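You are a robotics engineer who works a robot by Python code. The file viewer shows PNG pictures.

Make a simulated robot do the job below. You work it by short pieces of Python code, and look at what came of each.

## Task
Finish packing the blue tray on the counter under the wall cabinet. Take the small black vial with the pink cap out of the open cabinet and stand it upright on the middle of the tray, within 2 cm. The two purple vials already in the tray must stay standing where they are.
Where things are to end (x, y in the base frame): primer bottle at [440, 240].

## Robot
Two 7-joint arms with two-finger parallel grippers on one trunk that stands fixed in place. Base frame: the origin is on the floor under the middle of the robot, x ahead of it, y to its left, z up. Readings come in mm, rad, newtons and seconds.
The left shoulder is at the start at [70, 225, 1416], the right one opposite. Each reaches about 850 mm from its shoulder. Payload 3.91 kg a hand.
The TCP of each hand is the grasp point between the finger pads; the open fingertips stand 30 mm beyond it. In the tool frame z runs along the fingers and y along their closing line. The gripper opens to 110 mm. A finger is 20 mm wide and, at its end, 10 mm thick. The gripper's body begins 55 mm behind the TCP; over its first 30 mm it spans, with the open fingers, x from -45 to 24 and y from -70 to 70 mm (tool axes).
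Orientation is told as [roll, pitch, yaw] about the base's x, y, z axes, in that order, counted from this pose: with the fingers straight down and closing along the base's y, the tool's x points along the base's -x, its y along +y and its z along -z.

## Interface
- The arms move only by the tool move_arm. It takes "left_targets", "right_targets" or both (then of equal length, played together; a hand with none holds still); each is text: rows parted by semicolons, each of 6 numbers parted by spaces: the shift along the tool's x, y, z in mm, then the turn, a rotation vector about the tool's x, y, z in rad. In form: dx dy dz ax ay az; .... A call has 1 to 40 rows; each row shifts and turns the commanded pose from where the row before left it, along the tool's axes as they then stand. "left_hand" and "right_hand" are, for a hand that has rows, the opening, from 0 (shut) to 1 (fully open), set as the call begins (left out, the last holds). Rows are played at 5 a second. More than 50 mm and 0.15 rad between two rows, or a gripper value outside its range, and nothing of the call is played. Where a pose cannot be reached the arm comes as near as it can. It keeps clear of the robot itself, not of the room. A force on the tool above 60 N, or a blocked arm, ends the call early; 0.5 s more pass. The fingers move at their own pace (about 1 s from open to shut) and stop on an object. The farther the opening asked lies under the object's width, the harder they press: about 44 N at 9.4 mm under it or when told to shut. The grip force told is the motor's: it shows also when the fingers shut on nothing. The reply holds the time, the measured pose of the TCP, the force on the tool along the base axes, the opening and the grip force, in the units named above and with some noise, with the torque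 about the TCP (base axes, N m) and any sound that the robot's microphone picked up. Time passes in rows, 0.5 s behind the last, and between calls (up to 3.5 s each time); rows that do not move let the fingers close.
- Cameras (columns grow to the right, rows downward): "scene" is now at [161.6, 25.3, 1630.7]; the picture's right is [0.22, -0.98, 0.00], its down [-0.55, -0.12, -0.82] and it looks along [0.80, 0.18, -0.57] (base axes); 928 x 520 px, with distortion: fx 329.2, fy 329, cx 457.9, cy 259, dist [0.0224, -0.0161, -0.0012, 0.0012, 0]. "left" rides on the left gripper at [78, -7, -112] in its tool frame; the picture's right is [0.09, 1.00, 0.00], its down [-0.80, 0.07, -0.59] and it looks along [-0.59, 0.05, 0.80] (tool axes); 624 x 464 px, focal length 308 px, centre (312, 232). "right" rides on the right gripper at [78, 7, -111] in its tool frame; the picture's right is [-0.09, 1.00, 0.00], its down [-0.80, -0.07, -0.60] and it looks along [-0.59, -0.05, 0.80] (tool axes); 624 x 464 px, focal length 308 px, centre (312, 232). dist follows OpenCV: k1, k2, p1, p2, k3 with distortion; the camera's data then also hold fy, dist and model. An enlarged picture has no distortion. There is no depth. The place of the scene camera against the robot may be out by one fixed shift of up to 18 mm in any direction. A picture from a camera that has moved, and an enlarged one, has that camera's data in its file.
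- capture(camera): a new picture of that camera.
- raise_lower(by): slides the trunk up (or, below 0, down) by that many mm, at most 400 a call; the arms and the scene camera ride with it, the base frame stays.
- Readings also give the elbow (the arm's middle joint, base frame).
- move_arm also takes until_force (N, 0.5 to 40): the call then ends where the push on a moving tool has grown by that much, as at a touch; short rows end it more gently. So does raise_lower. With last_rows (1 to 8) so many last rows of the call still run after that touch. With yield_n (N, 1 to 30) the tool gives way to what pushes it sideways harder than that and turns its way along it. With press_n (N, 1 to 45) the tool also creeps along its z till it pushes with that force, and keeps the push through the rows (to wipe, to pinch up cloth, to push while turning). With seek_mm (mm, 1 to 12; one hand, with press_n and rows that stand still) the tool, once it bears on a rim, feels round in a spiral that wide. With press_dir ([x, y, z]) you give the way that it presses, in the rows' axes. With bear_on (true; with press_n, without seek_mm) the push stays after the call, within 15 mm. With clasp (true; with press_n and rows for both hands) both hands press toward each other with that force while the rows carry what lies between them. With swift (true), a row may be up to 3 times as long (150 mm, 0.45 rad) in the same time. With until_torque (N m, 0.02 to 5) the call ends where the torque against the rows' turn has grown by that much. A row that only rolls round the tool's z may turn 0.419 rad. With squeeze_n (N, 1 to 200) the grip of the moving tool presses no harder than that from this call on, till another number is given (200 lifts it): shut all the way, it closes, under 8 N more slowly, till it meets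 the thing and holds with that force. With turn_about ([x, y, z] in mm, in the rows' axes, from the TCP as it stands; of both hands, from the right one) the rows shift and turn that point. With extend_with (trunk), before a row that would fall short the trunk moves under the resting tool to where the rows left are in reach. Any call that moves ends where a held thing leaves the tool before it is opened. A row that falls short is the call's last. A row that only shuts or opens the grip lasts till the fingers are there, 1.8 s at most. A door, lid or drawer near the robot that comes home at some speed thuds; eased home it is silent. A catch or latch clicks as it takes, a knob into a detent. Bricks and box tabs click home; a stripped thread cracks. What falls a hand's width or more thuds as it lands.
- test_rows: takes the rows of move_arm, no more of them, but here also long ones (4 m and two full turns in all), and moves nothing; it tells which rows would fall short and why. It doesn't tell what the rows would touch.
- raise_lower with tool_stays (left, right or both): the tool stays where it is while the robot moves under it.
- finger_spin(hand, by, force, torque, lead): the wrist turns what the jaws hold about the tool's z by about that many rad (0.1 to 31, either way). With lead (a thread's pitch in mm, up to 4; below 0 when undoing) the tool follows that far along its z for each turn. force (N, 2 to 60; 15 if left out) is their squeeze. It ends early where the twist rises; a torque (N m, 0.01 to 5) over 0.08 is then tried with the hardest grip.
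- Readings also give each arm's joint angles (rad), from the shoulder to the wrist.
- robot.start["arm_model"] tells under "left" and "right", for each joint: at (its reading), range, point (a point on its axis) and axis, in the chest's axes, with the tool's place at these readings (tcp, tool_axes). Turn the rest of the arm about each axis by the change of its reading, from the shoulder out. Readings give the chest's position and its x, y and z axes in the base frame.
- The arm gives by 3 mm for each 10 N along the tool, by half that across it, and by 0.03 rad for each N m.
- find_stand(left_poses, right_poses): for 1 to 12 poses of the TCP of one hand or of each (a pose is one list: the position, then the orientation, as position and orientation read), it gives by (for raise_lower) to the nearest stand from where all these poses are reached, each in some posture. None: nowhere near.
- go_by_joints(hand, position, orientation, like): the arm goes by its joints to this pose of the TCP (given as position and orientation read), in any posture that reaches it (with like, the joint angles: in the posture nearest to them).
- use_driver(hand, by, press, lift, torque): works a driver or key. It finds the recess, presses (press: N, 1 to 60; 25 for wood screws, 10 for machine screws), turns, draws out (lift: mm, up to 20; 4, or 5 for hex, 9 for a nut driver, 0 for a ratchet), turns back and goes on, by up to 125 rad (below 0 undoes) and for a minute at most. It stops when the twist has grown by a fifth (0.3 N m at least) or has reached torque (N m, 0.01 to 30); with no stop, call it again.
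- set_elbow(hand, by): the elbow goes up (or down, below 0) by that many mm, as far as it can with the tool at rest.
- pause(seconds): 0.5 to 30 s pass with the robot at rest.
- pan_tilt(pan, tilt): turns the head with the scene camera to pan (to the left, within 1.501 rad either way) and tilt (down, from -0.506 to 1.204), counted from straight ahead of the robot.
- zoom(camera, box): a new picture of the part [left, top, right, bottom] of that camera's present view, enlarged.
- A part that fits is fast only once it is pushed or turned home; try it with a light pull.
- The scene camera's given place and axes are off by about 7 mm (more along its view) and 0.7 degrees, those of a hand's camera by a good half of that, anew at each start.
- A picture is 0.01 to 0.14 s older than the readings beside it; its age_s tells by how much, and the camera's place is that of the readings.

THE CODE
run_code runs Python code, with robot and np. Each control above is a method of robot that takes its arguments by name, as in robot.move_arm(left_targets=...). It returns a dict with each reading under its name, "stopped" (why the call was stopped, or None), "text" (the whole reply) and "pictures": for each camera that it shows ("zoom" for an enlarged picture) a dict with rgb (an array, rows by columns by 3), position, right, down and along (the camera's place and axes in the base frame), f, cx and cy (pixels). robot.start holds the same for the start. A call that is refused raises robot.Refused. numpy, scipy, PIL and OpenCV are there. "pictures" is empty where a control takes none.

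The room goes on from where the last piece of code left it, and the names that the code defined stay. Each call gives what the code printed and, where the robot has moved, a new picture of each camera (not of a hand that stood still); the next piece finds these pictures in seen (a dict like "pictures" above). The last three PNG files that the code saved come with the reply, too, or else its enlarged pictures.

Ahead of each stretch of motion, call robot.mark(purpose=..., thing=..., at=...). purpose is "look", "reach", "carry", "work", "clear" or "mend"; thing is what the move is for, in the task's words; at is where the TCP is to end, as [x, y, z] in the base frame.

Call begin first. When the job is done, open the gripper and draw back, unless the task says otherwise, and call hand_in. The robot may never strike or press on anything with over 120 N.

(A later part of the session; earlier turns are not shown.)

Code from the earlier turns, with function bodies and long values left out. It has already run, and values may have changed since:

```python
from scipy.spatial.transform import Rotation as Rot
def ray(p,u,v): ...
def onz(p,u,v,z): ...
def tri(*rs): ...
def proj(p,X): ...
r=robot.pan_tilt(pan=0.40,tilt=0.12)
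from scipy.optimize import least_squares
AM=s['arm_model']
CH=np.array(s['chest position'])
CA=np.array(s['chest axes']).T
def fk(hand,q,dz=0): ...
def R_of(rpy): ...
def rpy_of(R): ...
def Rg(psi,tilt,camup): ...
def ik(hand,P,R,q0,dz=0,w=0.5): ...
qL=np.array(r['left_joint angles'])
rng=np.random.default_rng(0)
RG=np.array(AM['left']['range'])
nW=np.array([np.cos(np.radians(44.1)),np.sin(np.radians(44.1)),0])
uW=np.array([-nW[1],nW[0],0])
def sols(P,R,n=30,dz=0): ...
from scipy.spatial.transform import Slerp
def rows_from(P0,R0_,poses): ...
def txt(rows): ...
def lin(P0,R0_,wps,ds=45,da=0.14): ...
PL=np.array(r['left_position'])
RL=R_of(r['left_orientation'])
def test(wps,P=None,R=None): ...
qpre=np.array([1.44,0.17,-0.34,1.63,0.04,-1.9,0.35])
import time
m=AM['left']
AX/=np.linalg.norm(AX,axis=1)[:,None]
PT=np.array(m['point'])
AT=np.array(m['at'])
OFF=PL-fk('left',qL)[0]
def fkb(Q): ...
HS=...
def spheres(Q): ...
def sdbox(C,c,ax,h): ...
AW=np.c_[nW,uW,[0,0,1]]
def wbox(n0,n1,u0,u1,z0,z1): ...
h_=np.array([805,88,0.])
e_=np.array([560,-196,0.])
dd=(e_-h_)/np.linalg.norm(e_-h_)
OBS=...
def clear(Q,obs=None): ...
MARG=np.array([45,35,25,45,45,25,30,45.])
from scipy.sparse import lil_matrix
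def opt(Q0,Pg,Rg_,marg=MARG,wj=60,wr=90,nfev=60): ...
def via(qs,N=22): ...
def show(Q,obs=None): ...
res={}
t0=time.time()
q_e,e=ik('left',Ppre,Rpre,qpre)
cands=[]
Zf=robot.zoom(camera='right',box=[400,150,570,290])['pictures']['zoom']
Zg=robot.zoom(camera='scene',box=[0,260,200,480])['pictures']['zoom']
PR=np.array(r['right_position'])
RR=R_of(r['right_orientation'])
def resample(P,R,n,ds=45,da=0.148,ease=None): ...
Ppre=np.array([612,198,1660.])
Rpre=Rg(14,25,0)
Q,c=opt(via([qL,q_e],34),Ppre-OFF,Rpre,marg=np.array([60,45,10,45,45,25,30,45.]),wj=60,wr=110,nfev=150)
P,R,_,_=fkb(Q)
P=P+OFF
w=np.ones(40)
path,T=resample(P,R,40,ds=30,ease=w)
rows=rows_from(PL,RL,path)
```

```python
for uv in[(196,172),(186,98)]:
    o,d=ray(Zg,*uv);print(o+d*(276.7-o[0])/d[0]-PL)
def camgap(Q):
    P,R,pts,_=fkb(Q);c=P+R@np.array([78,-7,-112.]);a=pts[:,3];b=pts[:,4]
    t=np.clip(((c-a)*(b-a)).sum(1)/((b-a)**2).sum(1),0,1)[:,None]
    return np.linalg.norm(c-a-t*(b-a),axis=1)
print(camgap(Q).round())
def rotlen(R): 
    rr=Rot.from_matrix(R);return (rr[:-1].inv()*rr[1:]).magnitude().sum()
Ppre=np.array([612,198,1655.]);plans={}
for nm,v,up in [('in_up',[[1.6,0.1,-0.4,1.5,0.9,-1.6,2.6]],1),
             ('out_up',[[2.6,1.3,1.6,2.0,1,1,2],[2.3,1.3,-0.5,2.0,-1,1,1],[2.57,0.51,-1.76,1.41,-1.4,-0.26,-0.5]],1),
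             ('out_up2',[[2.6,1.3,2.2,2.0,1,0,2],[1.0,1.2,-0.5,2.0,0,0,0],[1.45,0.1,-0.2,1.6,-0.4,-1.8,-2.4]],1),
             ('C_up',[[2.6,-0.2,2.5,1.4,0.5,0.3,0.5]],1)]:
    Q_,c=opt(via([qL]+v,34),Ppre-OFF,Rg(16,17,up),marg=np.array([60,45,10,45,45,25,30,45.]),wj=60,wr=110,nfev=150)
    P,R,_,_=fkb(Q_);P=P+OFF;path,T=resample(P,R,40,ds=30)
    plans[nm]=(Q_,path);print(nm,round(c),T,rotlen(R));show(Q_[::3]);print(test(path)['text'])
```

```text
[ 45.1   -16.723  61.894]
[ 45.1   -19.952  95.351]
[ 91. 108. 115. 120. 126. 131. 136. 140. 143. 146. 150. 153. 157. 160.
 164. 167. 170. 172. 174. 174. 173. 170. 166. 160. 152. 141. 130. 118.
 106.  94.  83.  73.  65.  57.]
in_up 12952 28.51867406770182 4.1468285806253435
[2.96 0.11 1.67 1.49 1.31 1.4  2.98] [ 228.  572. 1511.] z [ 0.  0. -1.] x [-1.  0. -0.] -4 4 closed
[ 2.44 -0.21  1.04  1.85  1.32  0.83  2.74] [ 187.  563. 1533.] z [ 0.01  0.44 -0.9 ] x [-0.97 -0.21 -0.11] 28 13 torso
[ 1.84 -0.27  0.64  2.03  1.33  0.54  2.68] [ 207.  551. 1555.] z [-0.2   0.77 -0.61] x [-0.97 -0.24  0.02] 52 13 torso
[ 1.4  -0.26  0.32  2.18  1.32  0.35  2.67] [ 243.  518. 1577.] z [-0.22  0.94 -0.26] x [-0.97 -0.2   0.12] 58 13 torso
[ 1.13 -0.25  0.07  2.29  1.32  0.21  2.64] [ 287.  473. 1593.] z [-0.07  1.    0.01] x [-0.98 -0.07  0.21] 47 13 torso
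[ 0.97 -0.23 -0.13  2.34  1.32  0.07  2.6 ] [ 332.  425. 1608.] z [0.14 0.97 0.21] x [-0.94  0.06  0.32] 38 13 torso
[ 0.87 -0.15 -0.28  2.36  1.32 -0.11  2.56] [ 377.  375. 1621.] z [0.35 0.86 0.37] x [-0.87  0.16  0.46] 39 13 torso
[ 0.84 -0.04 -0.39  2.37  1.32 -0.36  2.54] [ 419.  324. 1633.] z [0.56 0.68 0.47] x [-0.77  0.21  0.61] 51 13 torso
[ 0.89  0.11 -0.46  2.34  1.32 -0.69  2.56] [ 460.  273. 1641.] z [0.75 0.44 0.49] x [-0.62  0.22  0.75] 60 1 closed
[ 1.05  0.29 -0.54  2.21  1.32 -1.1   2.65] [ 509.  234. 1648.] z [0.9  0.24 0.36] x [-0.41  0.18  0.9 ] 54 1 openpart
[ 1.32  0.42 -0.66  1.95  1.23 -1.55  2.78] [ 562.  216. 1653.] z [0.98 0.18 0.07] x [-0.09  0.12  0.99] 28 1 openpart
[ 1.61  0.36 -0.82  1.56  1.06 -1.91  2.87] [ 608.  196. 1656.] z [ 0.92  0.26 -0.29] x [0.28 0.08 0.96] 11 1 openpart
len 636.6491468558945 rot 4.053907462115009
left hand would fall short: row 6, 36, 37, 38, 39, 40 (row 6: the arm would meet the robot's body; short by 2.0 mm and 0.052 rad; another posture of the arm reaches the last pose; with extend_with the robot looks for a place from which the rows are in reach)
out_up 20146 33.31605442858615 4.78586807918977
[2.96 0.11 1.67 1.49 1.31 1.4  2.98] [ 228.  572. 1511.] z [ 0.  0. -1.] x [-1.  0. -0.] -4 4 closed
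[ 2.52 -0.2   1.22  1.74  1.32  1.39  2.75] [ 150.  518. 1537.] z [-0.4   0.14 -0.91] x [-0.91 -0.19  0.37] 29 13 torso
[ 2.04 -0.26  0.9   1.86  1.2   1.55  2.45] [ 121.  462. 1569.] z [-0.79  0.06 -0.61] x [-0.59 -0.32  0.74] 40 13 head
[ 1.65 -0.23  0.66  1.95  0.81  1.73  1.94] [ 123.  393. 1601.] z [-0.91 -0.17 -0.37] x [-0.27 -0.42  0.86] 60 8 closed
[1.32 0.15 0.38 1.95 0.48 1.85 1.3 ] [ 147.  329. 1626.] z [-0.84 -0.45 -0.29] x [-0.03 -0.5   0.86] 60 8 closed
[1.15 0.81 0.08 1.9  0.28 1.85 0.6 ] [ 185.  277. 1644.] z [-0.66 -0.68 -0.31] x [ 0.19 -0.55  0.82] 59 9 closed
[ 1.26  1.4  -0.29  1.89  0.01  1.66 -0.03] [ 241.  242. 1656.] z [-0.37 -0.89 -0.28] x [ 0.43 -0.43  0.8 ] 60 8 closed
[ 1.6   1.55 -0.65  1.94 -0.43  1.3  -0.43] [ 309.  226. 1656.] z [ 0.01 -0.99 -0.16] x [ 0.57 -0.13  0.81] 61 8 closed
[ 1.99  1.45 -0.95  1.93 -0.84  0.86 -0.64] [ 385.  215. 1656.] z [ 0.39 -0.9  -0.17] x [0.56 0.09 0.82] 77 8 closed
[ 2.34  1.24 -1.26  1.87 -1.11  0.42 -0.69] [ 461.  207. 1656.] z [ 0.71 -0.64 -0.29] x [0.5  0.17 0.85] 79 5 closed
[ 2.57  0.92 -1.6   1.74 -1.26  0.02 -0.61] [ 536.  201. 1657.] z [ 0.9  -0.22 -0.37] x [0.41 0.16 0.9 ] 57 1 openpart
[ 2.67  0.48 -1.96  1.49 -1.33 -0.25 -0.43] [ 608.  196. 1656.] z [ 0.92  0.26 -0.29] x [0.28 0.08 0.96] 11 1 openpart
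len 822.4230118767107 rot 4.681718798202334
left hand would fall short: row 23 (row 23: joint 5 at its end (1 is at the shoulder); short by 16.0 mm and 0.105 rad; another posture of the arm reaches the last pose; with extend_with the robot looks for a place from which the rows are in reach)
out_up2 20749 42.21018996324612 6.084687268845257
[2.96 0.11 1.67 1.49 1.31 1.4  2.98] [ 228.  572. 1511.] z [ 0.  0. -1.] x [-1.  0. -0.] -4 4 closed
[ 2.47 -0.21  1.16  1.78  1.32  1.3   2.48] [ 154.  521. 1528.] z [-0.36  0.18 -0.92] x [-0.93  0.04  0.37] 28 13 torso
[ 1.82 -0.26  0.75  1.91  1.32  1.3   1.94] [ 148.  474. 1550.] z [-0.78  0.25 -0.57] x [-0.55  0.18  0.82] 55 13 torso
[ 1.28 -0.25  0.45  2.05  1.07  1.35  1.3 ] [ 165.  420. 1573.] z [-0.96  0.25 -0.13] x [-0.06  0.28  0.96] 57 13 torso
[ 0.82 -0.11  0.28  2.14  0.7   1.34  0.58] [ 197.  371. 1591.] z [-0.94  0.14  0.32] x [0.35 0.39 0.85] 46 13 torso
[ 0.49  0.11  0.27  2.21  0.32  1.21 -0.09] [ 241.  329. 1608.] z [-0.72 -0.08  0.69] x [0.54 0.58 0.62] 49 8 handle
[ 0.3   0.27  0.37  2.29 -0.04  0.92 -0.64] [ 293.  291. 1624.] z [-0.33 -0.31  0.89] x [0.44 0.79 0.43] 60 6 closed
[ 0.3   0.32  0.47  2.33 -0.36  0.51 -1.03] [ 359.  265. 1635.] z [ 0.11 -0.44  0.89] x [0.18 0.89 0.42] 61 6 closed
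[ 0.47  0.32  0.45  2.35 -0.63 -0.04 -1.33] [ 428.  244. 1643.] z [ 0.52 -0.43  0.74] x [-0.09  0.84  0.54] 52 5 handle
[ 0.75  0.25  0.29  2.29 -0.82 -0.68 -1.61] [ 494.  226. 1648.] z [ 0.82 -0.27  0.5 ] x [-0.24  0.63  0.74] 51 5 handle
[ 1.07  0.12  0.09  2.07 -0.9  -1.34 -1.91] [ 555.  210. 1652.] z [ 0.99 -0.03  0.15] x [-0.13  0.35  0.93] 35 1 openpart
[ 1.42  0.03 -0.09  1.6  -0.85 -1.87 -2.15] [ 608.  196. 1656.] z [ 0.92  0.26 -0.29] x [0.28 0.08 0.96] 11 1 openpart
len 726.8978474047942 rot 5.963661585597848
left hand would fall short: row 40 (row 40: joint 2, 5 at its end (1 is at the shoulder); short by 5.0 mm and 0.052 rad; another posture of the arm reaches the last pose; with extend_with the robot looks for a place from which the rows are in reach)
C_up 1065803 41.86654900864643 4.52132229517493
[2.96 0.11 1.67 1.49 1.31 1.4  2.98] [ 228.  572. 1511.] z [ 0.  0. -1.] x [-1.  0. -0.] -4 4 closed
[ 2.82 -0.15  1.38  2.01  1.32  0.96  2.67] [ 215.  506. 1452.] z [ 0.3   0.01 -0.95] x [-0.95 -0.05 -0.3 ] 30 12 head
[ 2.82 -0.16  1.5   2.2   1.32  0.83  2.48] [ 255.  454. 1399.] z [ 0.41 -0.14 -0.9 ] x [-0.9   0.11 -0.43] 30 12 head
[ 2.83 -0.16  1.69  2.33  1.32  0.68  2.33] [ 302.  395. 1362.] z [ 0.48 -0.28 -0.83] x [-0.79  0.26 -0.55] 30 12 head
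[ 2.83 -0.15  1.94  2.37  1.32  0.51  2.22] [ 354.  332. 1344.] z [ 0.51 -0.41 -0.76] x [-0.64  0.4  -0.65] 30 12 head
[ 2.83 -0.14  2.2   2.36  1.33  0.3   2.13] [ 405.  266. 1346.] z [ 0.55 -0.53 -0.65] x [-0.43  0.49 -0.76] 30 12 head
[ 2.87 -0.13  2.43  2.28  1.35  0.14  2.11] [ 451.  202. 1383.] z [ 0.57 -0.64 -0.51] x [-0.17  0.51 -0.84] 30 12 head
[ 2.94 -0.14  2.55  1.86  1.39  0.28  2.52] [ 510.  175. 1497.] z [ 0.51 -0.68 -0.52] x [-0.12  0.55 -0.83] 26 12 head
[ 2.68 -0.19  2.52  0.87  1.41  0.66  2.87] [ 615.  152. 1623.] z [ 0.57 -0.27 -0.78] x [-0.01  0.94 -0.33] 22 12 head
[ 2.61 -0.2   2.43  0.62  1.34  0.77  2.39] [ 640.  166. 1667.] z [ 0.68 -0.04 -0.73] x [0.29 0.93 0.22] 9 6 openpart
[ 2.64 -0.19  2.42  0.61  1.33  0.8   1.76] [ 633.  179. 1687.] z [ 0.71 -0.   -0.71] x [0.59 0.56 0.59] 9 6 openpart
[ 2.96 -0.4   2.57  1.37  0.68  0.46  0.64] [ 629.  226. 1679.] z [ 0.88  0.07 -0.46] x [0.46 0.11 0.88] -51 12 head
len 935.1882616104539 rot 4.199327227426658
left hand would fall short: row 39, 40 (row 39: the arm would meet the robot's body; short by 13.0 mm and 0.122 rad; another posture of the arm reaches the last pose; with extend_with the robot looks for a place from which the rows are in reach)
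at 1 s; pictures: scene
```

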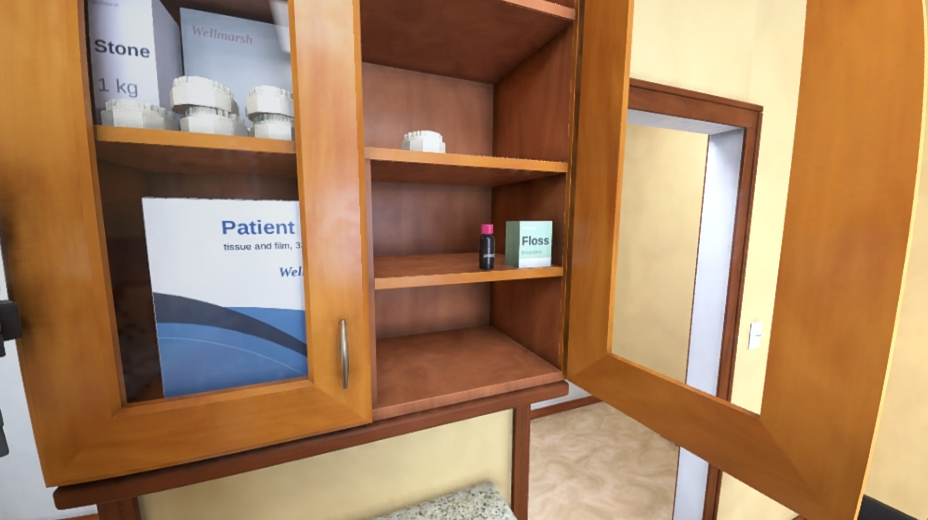

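```python
V0=np.array([727,229,1595.]);T0=np.array([440,240,913.])
def cycle(psi,tilt,up,h=46,ext=13):
    Rgr=Rg(psi,tilt,up);G=V0+[0,0,h]-Rgr[:,2]*ext
    Rp=Rg(30,tilt,up);Pp=T0+[0,0,h]-Rp[:,2]*ext
    a=np.array([np.cos(np.radians(psi+12)),np.sin(np.radians(psi+12)),0])
    return [(G,Rgr),(G+[0,0,14],Rgr),(G+[0,0,14]-a*95,Rgr),(G+[0,0,-60]-a*130,Rgr),(np.array([540,200,1300.]),Rg(22,tilt,up)),(Pp+[0,0,120],Rp),(Pp,Rp),(Pp-Rp[:,2]*50+[0,0,30],Rp),(Pp-Rp[:,2]*60+[0,0,130],Rp)]
inits={'in_up':([[1.6,0.1,-0.4,1.5,0.9,-1.6,2.6]],1),'in_dn':([q_e],0),
 'out_up':([[2.6,1.3,1.6,2.0,1,1,2],[2.3,1.3,-0.5,2.0,-1,1,1],[2.57,0.51,-1.76,1.41,-1.4,-0.26,-0.5]],1),
 'out_up2':([[2.6,1.3,2.2,2.0,1,0,2],[1.0,1.2,-0.5,2.0,0,0,0],[1.45,0.1,-0.2,1.6,-0.4,-1.8,-2.4]],1)}
for nm,(v,up) in inits.items():
  for psi,tilt in((15,10),(15,17),(5,15)):
    Rp_=Rg(psi,tilt,up);Pp_=V0+[0,0,55]-105*np.array([np.cos(np.radians(psi+3)),np.sin(np.radians(psi+3)),0])
    Q_,c=opt(via([qL]+v,34),Pp_-OFF,Rp_,marg=np.array([60,45,10,45,45,25,30,45.]),wj=60,wr=110,nfev=100)
    P,R,_,_=fkb(Q_);P=P+OFF;path,T=resample(P,R,30,ds=30)
    plans[nm,psi,tilt]=(Q_,path);print(nm,psi,tilt,round(rotlen(R),2),Q_[-1].round(2),test(path+cycle(psi,tilt,up))['text'][:210])
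```

```text
in_up 15 10 4.0 [ 1.52  0.32 -0.78  1.59  1.13 -1.71  2.79] left hand would fall short: row 5, 29, 30, 35, 36, 37, 38, 39 (row 5: the arm would meet the robot's body; short by 4.0 mm and 0.122 rad; another posture of the arm reaches the last pose; with extend_with the r
in_up 15 17 4.13 [ 1.56  0.3  -0.75  1.52  1.03 -1.83  2.85] left hand would fall short: row 5, 28, 29, 30, 31, 35, 36, 37, 38, 39 (row 5: the arm would meet the robot's body; short by 5.0 mm and 0.122 rad; another posture of the arm reaches the last pose; with extend_wi
in_up 5 15 4.09 [ 1.43  0.2  -0.46  1.6   1.08 -1.75  2.53] left hand would fall short: row 5, 9, 28, 29, 30, 31, 35, 36, 37, 38, 39 (row 5: the arm would meet the robot's body; short by 4.0 mm and 0.122 rad; another posture of the arm reaches the last pose; with extend
in_dn 15 10 5.34 [ 1.39  0.31 -0.57  1.69  0.47 -1.67  0.15] left hand would fall short: row 30, 38, 39 (row 30: the arm would meet the robot's body; short by 5.0 mm and 0.052 rad; another posture of the arm reaches the last pose; with extend_with the robot looks for a p
in_dn 15 17 5.47 [ 1.43  0.25 -0.51  1.62  0.4  -1.77  0.15] left hand would fall short: row 29, 39 (row 29: the arm would meet the robot's body; short by 5.0 mm and 0.052 rad; another posture of the arm reaches the last pose; with extend_with the robot looks for a place
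in_dn 5 15 5.4 [ 1.3   0.13 -0.23  1.7   0.31 -1.7  -0.06] left hand would fall short: row 30, 39 (row 30: the arm would meet the robot's body; short by 10.0 mm and 0.07 rad; another posture of the arm reaches the last pose; with extend_with the robot looks for a place
out_up 15 10 4.76 [ 2.5   0.56 -1.78  1.54 -1.33 -0.51 -0.49] left hand would fall short: row 18, 36, 37, 38, 39 (row 18: joint 1 at its end (1 is at the shoulder); short by 20.0 mm and 0.14 rad; another posture of the arm reaches the last pose; with extend_with the robot
out_up 15 17 4.76 [ 2.59  0.5  -1.89  1.45 -1.33 -0.31 -0.49] left hand would fall short: row 18, 36, 37, 38, 39 (row 18: joint 1 at its end (1 is at the shoulder); short by 16.0 mm and 0.105 rad; another posture of the arm reaches the last pose; with extend_with the robo
out_up 5 15 4.56 [ 2.34  0.73 -1.5   1.55 -1.32 -0.45 -0.77] left hand would fall short: row 18, 19, 20, 21, 22, 23, 24, 25, 26, 27, 28, 29, 30, 31, 32, 33, 34, 35, 36, 37, 38, 39 (row 18: joint 5, 6 at its end (1 is at the shoulder); short by 28.0 mm and 0.175 rad; anot
out_up2 15 10 5.96 [ 1.4   0.15 -0.18  1.61 -1.01 -1.7  -1.91] left hand would fall short: row 31, 32, 33, 34, 35, 36, 37, 38, 39 (row 31: joint 2 at its end (1 is at the shoulder); short by 63.0 mm and 0.0 rad; another posture of the arm reaches the last pose; with extend
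out_up2 15 17 6.04 [ 1.43  0.02 -0.07  1.53 -0.99 -1.83 -2.02] left hand would fall short: row 30, 31, 32, 33, 34, 35, 36, 37, 38, 39 (row 30: joint 2, 5 at its end (1 is at the shoulder); short by 5.0 mm and 0.052 rad; another posture of the arm reaches the last pose; wit
out_up2 5 15 5.93 [ 1.39 -0.07  0.17  1.6  -1.1  -1.76 -2.19] left hand would fall short: row 32, 35, 36, 37, 38, 39 (row 32: joint 2 at its end (1 is at the shoulder); short by 3.0 mm and 0.0 rad; another posture of the arm reaches the last pose; with extend_with the rob
at 1 s; pictures: scene
```

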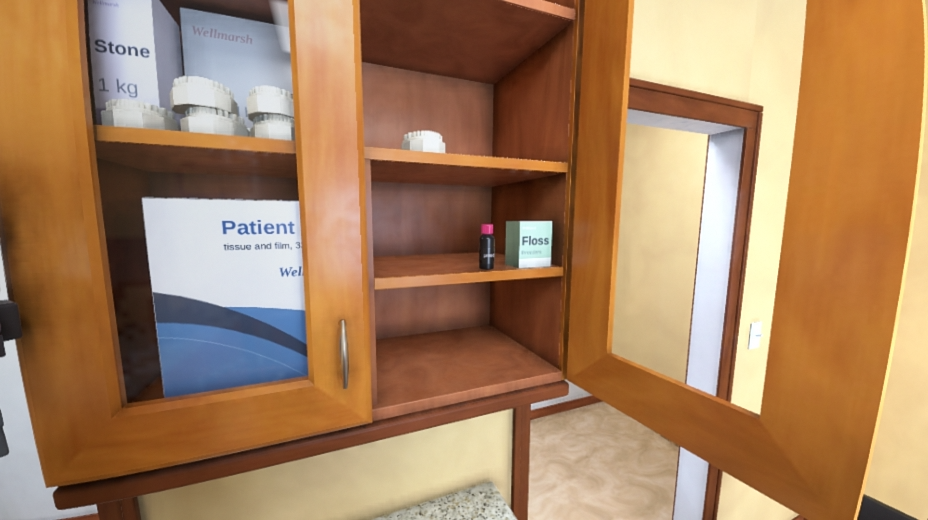

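```python
def cycle(psi,tilt,up,h=46,ext=13):
    Rgr=Rg(psi,tilt,up);G=V0+[0,0,h]-Rgr[:,2]*ext
    Rp=Rg(30,tilt,up);Pp=T0+[0,0,h]-Rp[:,2]*ext
    a=np.array([np.cos(np.radians(35)),np.sin(np.radians(35)),0]);b=np.array([np.cos(np.radians(psi)),np.sin(np.radians(psi)),0])
    return [(G-b*45,Rgr),(G,Rgr),(G+[0,0,12],Rgr),(G+[0,0,12]-a*85,Rgr),(G+[0,0,-70]-a*115,Rgr),(np.array([560,200,1330.]),Rg(22,tilt,up)),(Pp+[10,6,110],Rp),(Pp,Rp),(Pp-Rp[:,2]*20+[0,0,40],Rp),(Pp-Rp[:,2]*25+[0,0,130],Rg(25,tilt+10,up))]
for psi,tilt,tp in((15,20,5),(15,25,5),(15,30,5),(8,25,5),(8,30,5),(22,25,5),(15,25,15),(15,25,25),(8,25,25),(0,25,15)):
    Rp_=Rg(psi,tp,0);Pp_=V0+[0,0,50]-105*np.array([np.cos(np.radians(psi+3)),np.sin(np.radians(psi+3)),0])
    Q_,c=opt(via([qL,q_e],34),Pp_-OFF,Rp_,marg=np.array([60,45,10,45,45,25,30,45.]),wj=60,wr=110,nfev=100)
    P,R,_,_=fkb(Q_);P=P+OFF;path,T=resample(P,R,30,ds=30)
    plans[psi,tilt,tp]=(Q_,path);print(psi,tilt,tp,round(rotlen(R),2),Q_[-1].round(2),test(path+cycle(psi,tilt,0))['text'][:170])
```

```text
15 20 5 5.23 [ 1.36  0.36 -0.63  1.74  0.57 -1.58  0.12] left hand would fall short: row 31 (row 31: the arm would meet the robot's body; short by 21.0 mm and 0.122 rad; another posture of the arm reaches the last pose; with ex
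15 25 5 5.23 [ 1.36  0.36 -0.63  1.74  0.57 -1.58  0.12] left hand would fall short: row 31 (row 31: the arm would meet the robot's body; short by 36.0 mm and 0.244 rad; another posture of the arm reaches the last pose; with ex
15 30 5 5.23 [ 1.36  0.36 -0.63  1.74  0.57 -1.58  0.12] left hand would fall short: row 31 (row 31: the arm would meet the robot's body; short by 40.0 mm and 0.349 rad; another posture of the arm reaches the last pose; with ex
8 25 5 5.23 [ 1.21  0.22 -0.34  1.8   0.35 -1.52  0.04] left hand would fall short: row 31 (row 31: the arm would meet the robot's body; short by 19.0 mm and 0.14 rad; another posture of the arm reaches the last pose; with ext
8 30 5 5.23 [ 1.21  0.22 -0.34  1.8   0.35 -1.52  0.04] left hand would fall short: row 31 (row 31: the arm would meet the robot's body; short by 27.0 mm and 0.244 rad; another posture of the arm reaches the last pose; with ex
22 25 5 5.26 [ 1.53  0.42 -0.91  1.64  0.72 -1.67  0.21] left hand would fall short: row 30, 31, 32, 33, 34, 35, 36, 37, 38, 39, 40 (row 30: the arm would meet the robot's body; short by 9.0 mm and 0.087 rad; another posture of
15 25 15 5.43 [ 1.4   0.27 -0.53  1.65  0.41 -1.74  0.16] left hand would fall short: row 30 (row 30: the arm would meet the robot's body; short by 20.0 mm and 0.175 rad; another posture of the arm reaches the last pose; with ex
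15 25 25 5.6 [ 1.47  0.19 -0.44  1.54  0.3  -1.88  0.18] left hand would fall short: row 29 (row 29: the arm would meet the robot's body; short by 19.0 mm and 0.175 rad; another posture of the arm reaches the last pose; with ex
8 25 25 5.58 [ 1.41  0.15 -0.3   1.58  0.34 -1.86 -0.02] left hand would fall short: row 29 (row 29: the arm would meet the robot's body; short by 18.0 mm and 0.175 rad; another posture of the arm reaches the last pose; with ex
0 25 15 5.39 [ 1.27  0.04 -0.1   1.73  0.3  -1.69 -0.2 ] left hand would fall short: row 30 (row 30: the arm would meet the robot's body; short by 7.0 mm and 0.052 rad; another posture of the arm reaches the last pose; with ext
at 1 s; pictures: scene
```

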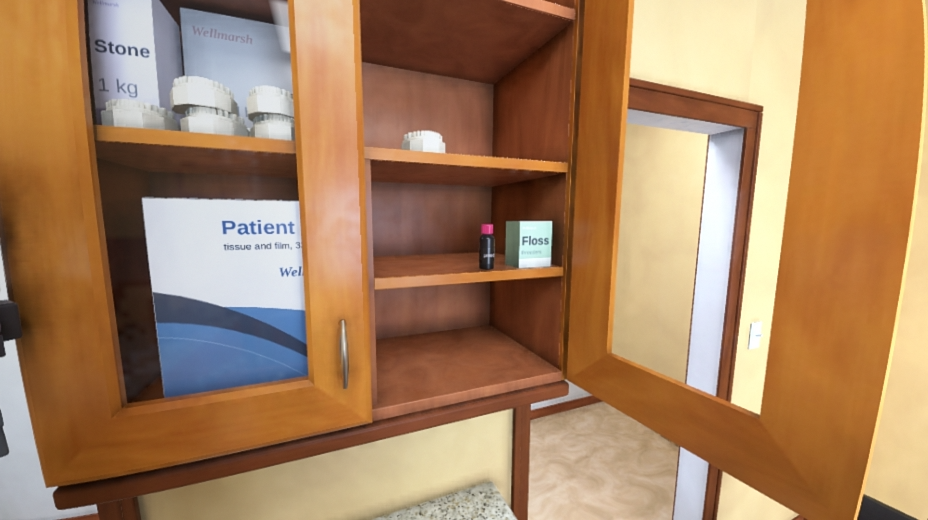

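```python
def jac(q):
    P,R,pts,ax=fkb(q[None]);P,R,pts,ax=P[0],R[0],pts[0],ax[0]
    return P,R,np.vstack([np.cross(ax,P-pts).T/1000,ax.T])
def track(q,Pt,Rt,it=30):
    q=q.copy()
    for _ in range(it):
        P,R,J=jac(q);e=np.r_[(Pt-OFF-P)/1000,Rot.from_matrix(Rt@R.T).as_rotvec()]
        if np.linalg.norm(e)<1e-5:break
        q=np.clip(q+J.T@np.linalg.solve(J@J.T+1e-5*np.eye(6),e),RG[:,0],RG[:,1])
    return q,np.linalg.norm(e)
def manifold(q,Pt,Rt):
    q,_=track(q,Pt,Rt,100);out=[q]
    for sg in(1,-1):
        qq=q.copy();prev=None;L=[]
        for i in range(60):
            nv=np.linalg.svd(jac(qq)[2])[2][-1]
            nv*=sg*np.sign(nv[4]) if prev is None else np.sign(nv@prev)
            prev=nv;q2=qq+0.1*nv
            if (q2<RG[:,0]).any() or (q2>RG[:,1]).any():break
            qq,_=track(q2,Pt,Rt);L.append(qq)
        out=out+L if sg>0 else L[::-1]+out
    return np.array(out)
for psi,tilt in((10,25),(10,15)):
    cy=cycle(psi,tilt,0)
    for k in(1,3,4):
        M=manifold(q_e,*cy[k]);print(psi,tilt,k,cy[k][0].round())
        for q,g,p in list(zip(M,camgap(M),fkb(M)[2]))[::7]: print('  ',q.round(2),round(g),p[3].round())
for key in[(15,25,25),(15,25,15),(15,25,5),(22,25,5),(0,25,15)]:
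    q=qL.copy();print(key)
    for i,(p_,r_) in enumerate(plans[key][1]):
        q,e=track(q,p_,r_)
        if i>=26: print(i+1,q.round(2),round(e,4),camgap(q[None]).round())
```

```text
10 25 1 [ 715.  227. 1646.]
   [ 2.69  0.21 -2.56  1.11 -0.78  0.3   2.69] 160 [ 213.  275. 1675.]
   [ 2.52  0.34 -2.12  1.01 -1.07  0.04  2.4 ] 171 [ 246.  309. 1644.]
   [ 2.31  0.41 -1.64  0.92 -1.26 -0.29  2.16] 176 [ 280.  325. 1606.]
   [ 2.1   0.39 -1.14  0.86 -1.36 -0.66  1.95] 171 [ 311.  323. 1566.]
   [ 1.91  0.32 -0.66  0.85 -1.38 -1.06  1.73] 155 [ 337.  307. 1526.]
   [ 1.73  0.2  -0.26  0.94 -1.22 -1.41  1.39] 131 [ 358.  280. 1482.]
   [ 1.59  0.13 -0.12  1.1  -0.81 -1.55  0.93] 108 [ 367.  261. 1442.]
   [ 1.52  0.1  -0.16  1.19 -0.29 -1.58  0.48] 88 [ 369.  252. 1420.]
   [ 1.51  0.08 -0.24  1.2   0.24 -1.59  0.03] 78 [ 370.  243. 1417.]
   [ 1.56  0.03 -0.29  1.11  0.75 -1.56 -0.43] 82 [ 370.  227. 1432.]
   [ 1.65 -0.09 -0.2   0.95  1.19 -1.43 -0.89] 101 [ 366.  194. 1460.]
   [ 1.76 -0.27  0.16  0.85  1.38 -1.09 -1.25] 129 [ 351.  148. 1490.]
10 25 3 [ 646.  178. 1658.]
   [ 1.65 -0.17  0.25  1.16 -1.46 -2.    1.38] 85 [ 363.  177. 1459.]
   [ 1.54 -0.07  0.04  1.33 -0.97 -1.86  1.02] 87 [ 369.  203. 1428.]
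   [ 1.48  0.01 -0.14  1.42 -0.44 -1.81  0.63] 78 [ 370.  224. 1409.]
   [ 1.48  0.08 -0.31  1.44  0.11 -1.8   0.23] 65 [ 370.  242. 1408.]
   [ 1.54  0.13 -0.49  1.39  0.65 -1.83 -0.16] 57 [ 369.  254. 1425.]
   [ 1.66  0.16 -0.68  1.27  1.17 -1.9  -0.55] 54 [ 365.  259. 1458.]
10 25 4 [ 621.  161. 1576.]
   [ 1.3  -0.23  0.14  1.59 -1.25 -2.    1.19] 79 [ 357.  157. 1356.]
   [ 1.23 -0.06 -0.08  1.69 -0.73 -1.88  0.87] 82 [ 358.  206. 1334.]
   [ 1.22  0.08 -0.28  1.73 -0.18 -1.84  0.52] 73 [ 357.  244. 1330.]
   [ 1.27  0.2  -0.49  1.72  0.37 -1.85  0.17] 61 [ 358.  275. 1345.]
   [ 1.4   0.29 -0.72  1.66  0.91 -1.91 -0.17] 51 [ 359.  298. 1380.]
10 15 1 [ 715.  227. 1644.]
   [ 2.73  0.28 -2.55  1.29 -0.7   0.03  2.75] 171 [ 200.  296. 1677.]
   [ 2.53  0.46 -2.1   1.23 -0.95 -0.2   2.46] 177 [ 237.  342. 1636.]
   [ 2.26  0.55 -1.61  1.18 -1.12 -0.48  2.21] 178 [ 275.  363. 1586.]
   [ 1.99  0.53 -1.11  1.15 -1.21 -0.78  1.96] 173 [ 311.  360. 1533.]
   [ 1.74  0.42 -0.64  1.16 -1.19 -1.1   1.66] 157 [ 341.  337. 1479.]
   [ 1.55  0.29 -0.33  1.24 -0.94 -1.34  1.22] 132 [ 359.  305. 1429.]
   [ 1.44  0.21 -0.24  1.33 -0.49 -1.43  0.74] 108 [ 364.  282. 1396.]
   [ 1.39  0.15 -0.25  1.36  0.02 -1.45  0.26] 91 [ 366.  263. 1382.]
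   [ 1.4   0.07 -0.27  1.32  0.52 -1.43 -0.21] 89 [ 368.  239. 1385.]
   [ 1.46 -0.07 -0.2   1.23  0.97 -1.33 -0.7 ] 106 [ 369.  200. 1402.]
   [ 1.55 -0.29  0.1   1.15  1.2  -1.06 -1.14] 133 [ 358.  141. 1430.]
10 15 3 [ 645.  178. 1656.]
   [ 1.53 -0.   -0.02  1.37 -1.41 -1.74  1.47] 109 [ 370.  224. 1424.]
   [ 1.44  0.06 -0.13  1.5  -0.89 -1.69  1.05] 104 [ 369.  240. 1396.]
   [ 1.39  0.11 -0.25  1.57 -0.35 -1.67  0.63] 89 [ 367.  254. 1380.]
   [ 1.39  0.15 -0.39  1.58  0.2  -1.67  0.22] 75 [ 366.  263. 1381.]
   [ 1.45  0.17 -0.53  1.53  0.74 -1.68 -0.19] 70 [ 367.  265. 1398.]
   [ 1.55  0.16 -0.66  1.41  1.26 -1.72 -0.61] 70 [ 368.  260. 1427.]
10 15 4 [ 620.  161. 1574.]
   [ 1.24 -0.1   0.01  1.69 -1.42 -1.84  1.44] 101 [ 358.  196. 1337.]
   [ 1.17  0.07 -0.17  1.78 -0.88 -1.73  1.1 ] 104 [ 353.  242. 1318.]
   [ 1.15  0.18 -0.33  1.84 -0.33 -1.69  0.72] 92 [ 347.  273. 1311.]
   [ 1.18  0.27 -0.5   1.84  0.23 -1.69  0.35] 77 [ 346.  295. 1321.]
   [ 1.27  0.33 -0.69  1.8   0.78 -1.72 -0.02] 67 [ 350.  308. 1346.]
   [ 1.43  0.37 -0.91  1.71  1.3  -1.8  -0.37] 61 [ 354.  318. 1389.]
(15, 25, 25)
27 [ 1.29  0.35 -0.57  1.92  1.19 -1.59 -0.18] 0.0 [77.]
28 [ 1.41  0.37 -0.64  1.79  1.12 -1.75 -0.18] 0.0 [65.]
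29 [ 1.51  0.33 -0.68  1.63  1.02 -1.87 -0.2 ] 0.0 [55.]
30 [ 1.59  0.27 -0.7   1.45  0.92 -1.95 -0.24] 0.0 [48.]
(15, 25, 15)
27 [ 1.11  0.22 -0.46  2.02  1.09 -1.31 -0.26] 0.0 [99.]
28 [ 1.31  0.33 -0.62  1.87  1.24 -1.53 -0.32] 0.0 [83.]
29 [ 1.45  0.36 -0.74  1.72  1.2  -1.7  -0.32] 0.0 [69.]
30 [ 1.55  0.32 -0.78  1.55  1.11 -1.81 -0.33] 0.0 [60.]
(15, 25, 5)
27 [ 0.93  0.08 -0.34  2.09  0.85 -1.   -0.26] 0.0 [120.]
28 [ 1.1   0.12 -0.44  1.95  1.09 -1.17 -0.45] 0.0 [111.]
29 [ 1.3   0.21 -0.6   1.78  1.35 -1.37 -0.61] 0.0 [97.]
30 [ 1.51  0.29 -0.82  1.58  1.47 -1.62 -0.63] 0.0 [78.]
(22, 25, 5)
27 [ 0.98 -0.02 -0.37  2.01  1.01 -0.93 -0.44] 0.0 [126.]
28 [ 1.14 -0.03 -0.43  1.86  1.29 -1.04 -0.69] 0.0 [123.]
29 [ 1.27 -0.19 -0.35  1.67  1.47 -0.98 -1.04] 0.0077 [128.]
30 [ 1.38 -0.4  -0.14  1.48  1.47 -0.76 -1.29] 0.0376 [143.]
(0, 25, 15)
27 [ 0.96  0.15 -0.23  2.13  0.52 -1.28  0.01] 0.0 [100.]
28 [ 1.06  0.15 -0.23  2.02  0.46 -1.44 -0.04] 0.0 [88.]
29 [ 1.17  0.13 -0.23  1.9   0.4  -1.58 -0.09] 0.0 [77.]
30 [ 1.27  0.04 -0.1   1.73  0.32 -1.69 -0.22] 0.0 [69.]
at 1 s; pictures: none, as the robot has not moved
```

```python
def opt2(Q0,marg,wj=60,wr=110,nfev=120):
    N=len(Q0);q0=Q0[0];qe=Q0[-1]
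    def parts(x):
        Q=np.vstack([q0,x.reshape(-1,7),qe]);P,R,D=clear(Q)
        dP=np.diff(P,axis=0);dR=np.diff(R,axis=0).reshape(N-1,9)*wr/1.414;dQ=np.diff(Q,axis=0)*wj
        col=np.maximum(marg-D[1:],0).reshape(N-1,-1)*2.5
        lim=(np.maximum(Q[1:]-(RG[:,1]-0.18),0)+np.maximum(RG[:,0]+0.18-Q[1:],0))*250
        return np.c_[dP,dR,dQ,col,lim]
    x0=np.clip(Q0[1:-1],RG[:,0]+1e-3,RG[:,1]-1e-3).ravel();a=parts(x0);k=a.shape[1]
    Sp=lil_matrix((a.size,len(x0)))
    for i in range(N-1): Sp[i*k:(i+1)*k,max(0,i-1)*7:min((i+1)*7,len(x0))]=1
    o=least_squares(lambda x:parts(x).ravel(),x0,bounds=(np.tile(RG[:,0],N-2),np.tile(RG[:,1],N-2)),jac_sparsity=Sp,max_nfev=nfev)
    return np.vstack([q0,o.x.reshape(-1,7),qe]),o.cost
def hd(a): return np.array([np.cos(np.radians(a)),np.sin(np.radians(a)),0])
def cycle(psi,tilt,up=0,h=46,ext=13):
    Rgr=Rg(psi,tilt,up);G=V0+[0,0,h]-Rgr[:,2]*ext
    Rp=Rg(30,tilt,up);Pp=T0+[0,0,h]-Rp[:,2]*ext
    return [(G-hd(psi)*45,Rgr),(G,Rgr),(G+[0,0,12],Rgr),(G+[0,0,12]-hd(45)*80,Rgr),(G+[0,0,-70]-hd(48)*105,Rgr),(np.array([590,175,1330.]),Rg(22,tilt,up)),(Pp+[10,6,110],Rp),(Pp,Rp),(Pp-Rp[:,2]*20+[0,0,40],Rp),(Pp-Rp[:,2]*25+[0,0,130],Rg(25,tilt+10,up))]
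psi,tilt=12,20
for tp in(14,20):
  Rp_=Rg(psi,tp,0);Pp_=V0+[0,0,50]-100*hd(psi+3)
  M=manifold(q_e,Pp_,Rp_)
  for q5 in(0,-0.4,-0.8,-1.1):
    qe=M[np.argmin(abs(M[:,4]-q5))]
    Q_,c=opt2(via([qL,qe],34),np.array([60,45,10,45,45,25,30,45.]))
    P,R,_,_=fkb(Q_);P=P+OFF;path,T=resample(P,R,30,ds=30)
    q=qL.copy()
    for p_,r_ in path:q,e=track(q,p_,r_)
    plans['b',tp,q5]=(Q_,path);print(tp,q5,round(rotlen(R),2),round(T,1),q.round(2),camgap(q[None]).round(),test(path+cycle(psi,tilt))['text'][:170])
```

```text
14 0 5.37 36.6 [ 1.34  0.23 -0.4   1.68  0.27 -1.69  0.18] [72.] every row is in reach
14 -0.4 5.4 36.8 [ 1.32  0.17 -0.24  1.68 -0.29 -1.69  0.58] [85.] every row is in reach
14 -0.8 5.42 36.9 [ 1.38  0.07 -0.07  1.6  -0.95 -1.73  1.06] [100.] every row is in reach
14 -1.1 5.44 37.0 [ 1.46 -0.03  0.07  1.49 -1.43 -1.82  1.41] [100.] every row is in reach
20 0 5.47 37.2 [ 1.4   0.2  -0.41  1.6   0.37 -1.78  0.08] [63.] left hand would fall short: row 30 (row 30: the arm would meet the robot's body; short by 11.0 mm and 0.087 rad; another posture of the arm reaches the last pose; with ex
20 -0.4 5.5 37.4 [ 1.37  0.1  -0.17  1.6  -0.35 -1.78  0.58] [78.] every row is in reach
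20 -0.8 5.52 37.5 [ 1.44 -0.04  0.06  1.5  -1.06 -1.86  1.07] [89.] every row is in reach
20 -1.1 5.53 37.5 [ 1.5  -0.13  0.19  1.41 -1.38 -1.95  1.28] [85.] left hand would fall short: row 36, 37, 38, 39, 40 (row 36: joint 5, 7 at its end (1 is at the shoulder); short by 145.0 mm and 0.105 rad; another posture of the arm reac
at 1 s; pictures: scene
```

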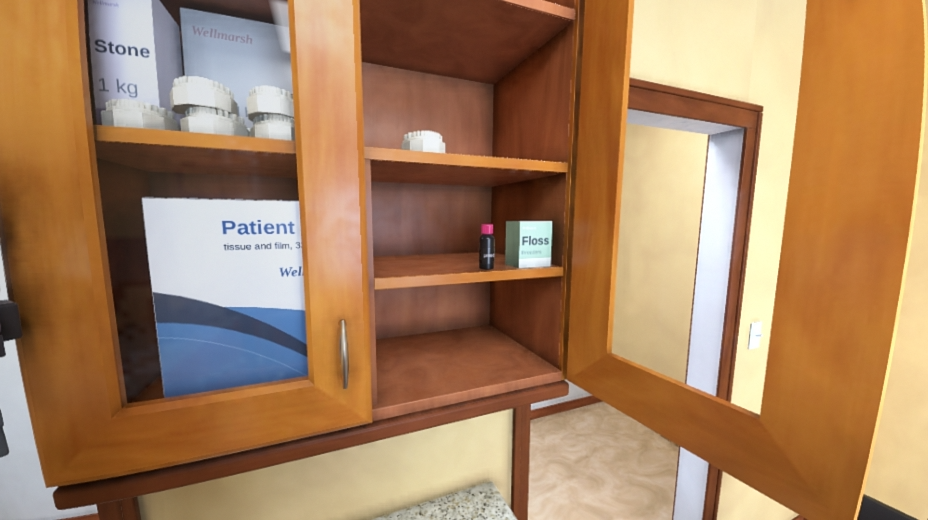

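```python
def boxpts(x,y,z,n=7):
    g=np.stack(np.meshgrid(np.linspace(*x,n),np.linspace(*y,n),np.linspace(*z,n)),-1).reshape(-1,3);return g
def handpts(op):
    L=[boxpts((-27,27),(-76,76),(-110,-55),11),boxpts((-45,-25),(-25,25),(-97,-60)),boxpts((-42,42),(-42,42),(-190,-110)),boxpts((30,110),(-35,25),(-145,-92))]
    for sg in(1,-1):
        L+=[boxpts((-11,11),sorted((sg*op/2,sg*(op/2+11.5))),(2,30),4),boxpts((-12,12),sorted((sg*op/2,sg*(op/2+17))),(-40,2),4),boxpts((-16,16),sorted((sg*op/2,sg*(op/2+22))),(-55,-40),3)]
    return np.vstack(L)
def check(path,ops,obs):
    out=[]
    for (p_,r_),op in zip(path,ops):
        X=p_+handpts(op)@r_.T;d={k:sdbox(X,*b).min() for k,b in obs.items()};k=min(d,key=d.get);out.append((round(d[k]),k))
    return out
CAB={k:OBS[k] for k in('closed','handle','opendoor','rarm','head')}
CAB.update(shelf=wbox(645,950,-500,-130,1575,1597),upper=wbox(645,950,-500,-130,1768,1792),bottom=wbox(622,950,-505,245,1348,1398),side=wbox(640,950,-520,-490,1348,2150))
Q_=plans['b',14,-0.4][0];P,R,_,_=fkb(Q_);P=P+OFF
w=np.ones(40);w[0]=.5;w[1]=.85;w[-2]=.7;w[-1]=.35
path,T=resample(P,R,40,ds=30,ease=w)
ck=check([(PL,RL)]+path,[110]*9+[56]*32,CAB)
q=qL.copy()
for i,((p_,r_),c) in enumerate(zip([(PL,RL)]+path,ck)):
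    q,e=track(q,p_,r_);_,_,D=clear(q[None],{k:CAB[k] for k in('closed','handle','opendoor','bottom')})
    print(i,p_.round(),q.round(2),c,'arm',round(D[0,8:].min()))
rows=rows_from(PL,RL,path);print(max(np.linalg.norm(x[:3]) for x in rows),max(np.linalg.norm(x[3:]) for x in rows))
print(test(path)['text'])
```

```text
0 [ 232.  574. 1510.] [2.97 0.11 1.68 1.49 1.31 1.4  2.98] (7, 'closed') arm 7
1 [ 218.  570. 1512.] [2.91 0.04 1.57 1.55 1.32 1.32 2.93] (23, 'closed') arm 28
2 [ 195.  562. 1516.] [ 2.83 -0.06  1.42  1.66  1.31  1.22  2.85] (52, 'closed') arm 61
3 [ 179.  555. 1522.] [ 2.71 -0.14  1.3   1.74  1.28  1.17  2.76] (68, 'closed') arm 78
4 [ 171.  549. 1528.] [ 2.57 -0.21  1.21  1.79  1.23  1.15  2.66] (72, 'closed') arm 82
5 [ 167.  543. 1533.] [ 2.43 -0.26  1.12  1.83  1.18  1.14  2.56] (70, 'closed') arm 82
6 [ 165.  537. 1539.] [ 2.29 -0.3   1.04  1.87  1.14  1.12  2.47] (67, 'closed') arm 80
7 [ 165.  530. 1545.] [ 2.14 -0.33  0.97  1.91  1.09  1.11  2.39] (66, 'closed') arm 77
8 [ 168.  522. 1551.] [ 1.99 -0.37  0.89  1.95  1.04  1.1   2.3 ] (64, 'closed') arm 75
9 [ 173.  512. 1557.] [ 1.84 -0.4   0.81  1.98  0.99  1.08  2.22] (63, 'closed') arm 74
10 [ 181.  500. 1564.] [ 1.68 -0.4   0.7   2.02  0.99  1.06  2.15] (62, 'closed') arm 74
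11 [ 192.  487. 1570.] [ 1.52 -0.4   0.6   2.04  1.    1.04  2.09] (62, 'closed') arm 75
12 [ 205.  474. 1576.] [ 1.37 -0.4   0.5   2.07  0.98  1.02  2.02] (62, 'closed') arm 78
13 [ 218.  460. 1581.] [ 1.24 -0.4   0.42  2.09  0.94  1.01  1.93] (62, 'closed') arm 80
14 [ 232.  447. 1587.] [ 1.11 -0.39  0.34  2.11  0.9   0.99  1.85] (62, 'closed') arm 71
15 [ 246.  435. 1592.] [ 0.99 -0.37  0.27  2.13  0.86  0.97  1.76] (63, 'closed') arm 63
16 [ 261.  422. 1597.] [ 0.88 -0.33  0.2   2.14  0.82  0.93  1.67] (64, 'closed') arm 60
17 [ 276.  410. 1602.] [ 0.79 -0.29  0.15  2.16  0.79  0.9   1.59] (64, 'closed') arm 62
18 [ 292.  398. 1607.] [ 0.7  -0.24  0.09  2.18  0.75  0.85  1.5 ] (64, 'closed') arm 65
19 [ 308.  385. 1612.] [ 0.63 -0.19  0.05  2.19  0.71  0.79  1.42] (63, 'handle') arm 70
20 [ 324.  372. 1617.] [ 0.56 -0.13  0.01  2.21  0.68  0.72  1.34] (54, 'handle') arm 76
21 [ 339.  359. 1621.] [ 0.51 -0.08 -0.02  2.24  0.64  0.64  1.25] (51, 'handle') arm 82
22 [ 355.  346. 1626.] [ 0.46 -0.03 -0.05  2.26  0.61  0.55  1.17] (50, 'handle') arm 89
23 [ 371.  333. 1630.] [ 0.43  0.02 -0.07  2.28  0.57  0.45  1.1 ] (50, 'handle') arm 96
24 [ 387.  320. 1634.] [ 0.41  0.06 -0.09  2.31  0.54  0.33  1.02] (50, 'handle') arm 102
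25 [ 404.  306. 1637.] [ 0.41  0.1  -0.1   2.32  0.51  0.21  0.95] (50, 'handle') arm 108
26 [ 421.  293. 1641.] [ 0.41  0.14 -0.11  2.34  0.47  0.08  0.89] (50, 'handle') arm 112
27 [ 440.  281. 1643.] [ 0.43  0.18 -0.11  2.34  0.43 -0.05  0.84] (49, 'handle') arm 114
28 [ 457.  269. 1645.] [ 0.46  0.21 -0.11  2.34  0.39 -0.2   0.8 ] (50, 'handle') arm 116
29 [ 473.  257. 1647.] [ 0.5   0.25 -0.11  2.34  0.34 -0.35  0.77] (52, 'handle') arm 119
30 [ 489.  248. 1648.] [ 0.55  0.28 -0.11  2.33  0.29 -0.51  0.75] (55, 'handle') arm 121
31 [ 505.  242. 1648.] [ 0.62  0.31 -0.11  2.31  0.23 -0.68  0.75] (56, 'handle') arm 121
32 [ 521.  236. 1648.] [ 0.7   0.33 -0.11  2.28  0.15 -0.83  0.75] (59, 'handle') arm 122
33 [ 537.  230. 1648.] [ 0.78  0.33 -0.12  2.24  0.05 -0.99  0.76] (61, 'closed') arm 118
34 [ 552.  225. 1648.] [ 0.87  0.3  -0.12  2.18 -0.06 -1.13  0.75] (57, 'shelf') arm 112
35 [ 567.  219. 1647.] [ 0.96  0.27 -0.13  2.11 -0.14 -1.27  0.72] (51, 'shelf') arm 106
36 [ 582.  213. 1647.] [ 1.05  0.24 -0.15  2.03 -0.19 -1.4   0.69] (46, 'shelf') arm 102
37 [ 596.  208. 1646.] [ 1.14  0.21 -0.18  1.93 -0.23 -1.51  0.65] (41, 'shelf') arm 97
38 [ 610.  203. 1646.] [ 1.23  0.19 -0.22  1.82 -0.25 -1.61  0.61] (37, 'shelf') arm 92
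39 [ 624.  203. 1645.] [ 1.29  0.18 -0.23  1.73 -0.27 -1.67  0.59] (32, 'shelf') arm 90
40 [ 630.  203. 1645.] [ 1.32  0.17 -0.24  1.68 -0.28 -1.69  0.57] (31, 'shelf') arm 88
24.40922057176705 0.14166920174986414
every row is in reach
at 1 s; pictures: scene
```

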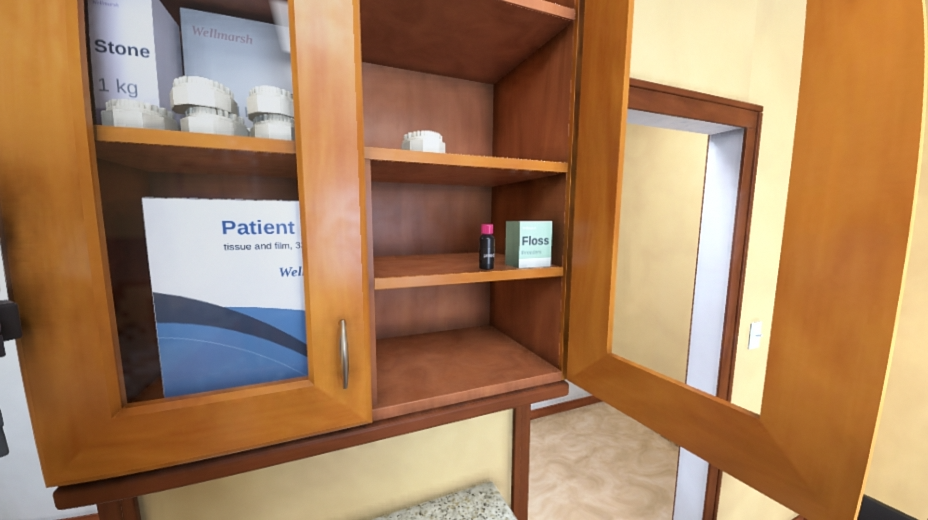

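```python
CMD=[PL.copy(),RL.copy()]
def go(path,**kw):
    global r
    r=robot.move_arm(left_targets=txt(rows_from(CMD[0],CMD[1],path)),**kw)
    CMD[0],CMD[1]=np.array(path[-1][0],float),path[-1][1]
    print('stopped',r['stopped']);print('\n'.join(l for l in r['text'].split('\n') if not l.startswith('right_')));print('cmd',CMD[0],rpy_of(CMD[1]))
    return r
robot.mark(purpose='reach',thing='small black vial with the pink cap',at=[float(x) for x in path[-1][0]])
go(path,left_hand=0.5);
```

```text
stopped None
clock: 10.5
left_position: [629.8, 199.3, 1645.1]
left_orientation: [0.002, -1.331, 0.207]
left_ft_force: [-0.6, 0.3, 0.0]
left_moment: [-0.01, 0.01, -0.01]
left_gripper_width: 55.1
left_gripper_force: 0.0
left_joint angles: [1.321, 0.155, -0.213, 1.686, -0.4, -1.696, 0.661]
left_elbow: [361.3, 268.8, 1359.5]
left joints allow a turn about the tool's z of: [0.349, -3.665]
trunk travel left (down, up): [-911.0, 29.0]
chest position: [6.3, -0.2, 1415.8]
chest axes: [[1.0, 0.0, -0.0041], [0.0, 1.0, 0.0003], [0.0041, -0.0003, 1.0]]
head pan, tilt: [0.4, 0.12]
cmd [ 630.407  203.118 1645.   ] [ 0.    -1.326  0.209]
at 11 s; pictures: scene, left
```

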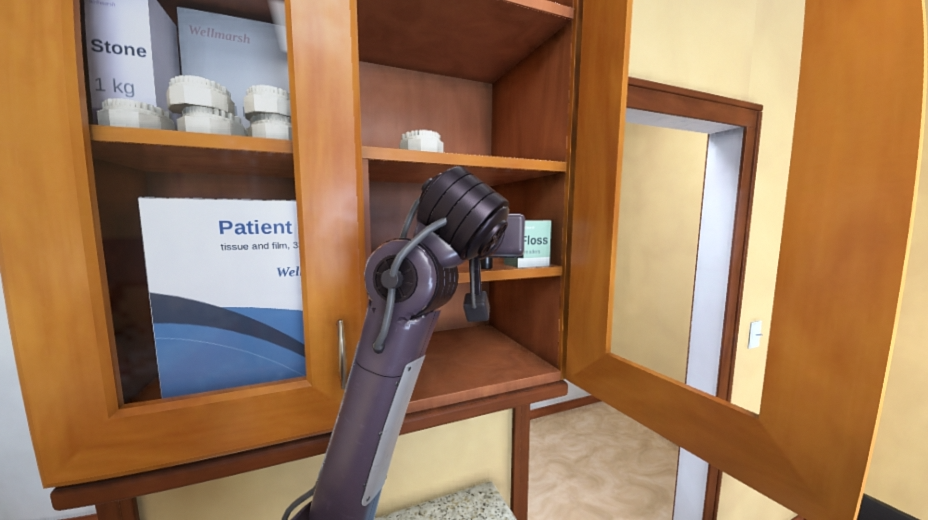

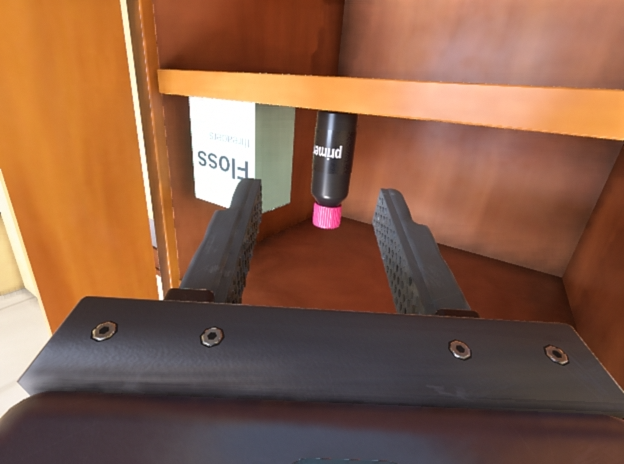

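```python
L1=seen['left'];print({k:v for k,v in L1.items() if k!='rgb'})
zz=robot.zoom(camera='left',box=[240,95,420,235]);ZL1=zz['pictures']['zoom'];print(zz['text'][:400])
ZL1b=robot.zoom(camera='left',box=[140,55,370,235])['pictures']['zoom']
print({k:v for k,v in ZL1.items() if k!='rgb'})
```

```text
{'position': array([ 506.6,  167.1, 1594.5]), 'right': array([-0.226,  0.97 , -0.087]), 'down': array([-0.394, -0.01 ,  0.919]), 'along': array([0.891, 0.242, 0.384]), 'f': 308.5, 'cx': 312.0, 'cy': 232.0, 'age_s': 0.028}
3.31 times; it has an f, cx and cy of its own
{'position': array([ 506.6,  167.1, 1594.5]), 'right': array([-0.226,  0.97 , -0.087]), 'down': array([-0.394, -0.01 ,  0.919]), 'along': array([0.891, 0.242, 0.384]), 'f': 1022.6, 'cx': 252.3, 'cy': 454.1, 'age_s': 0.028}
at 11 s; pictures: 135_zoom.png, 136_zoom.png
```

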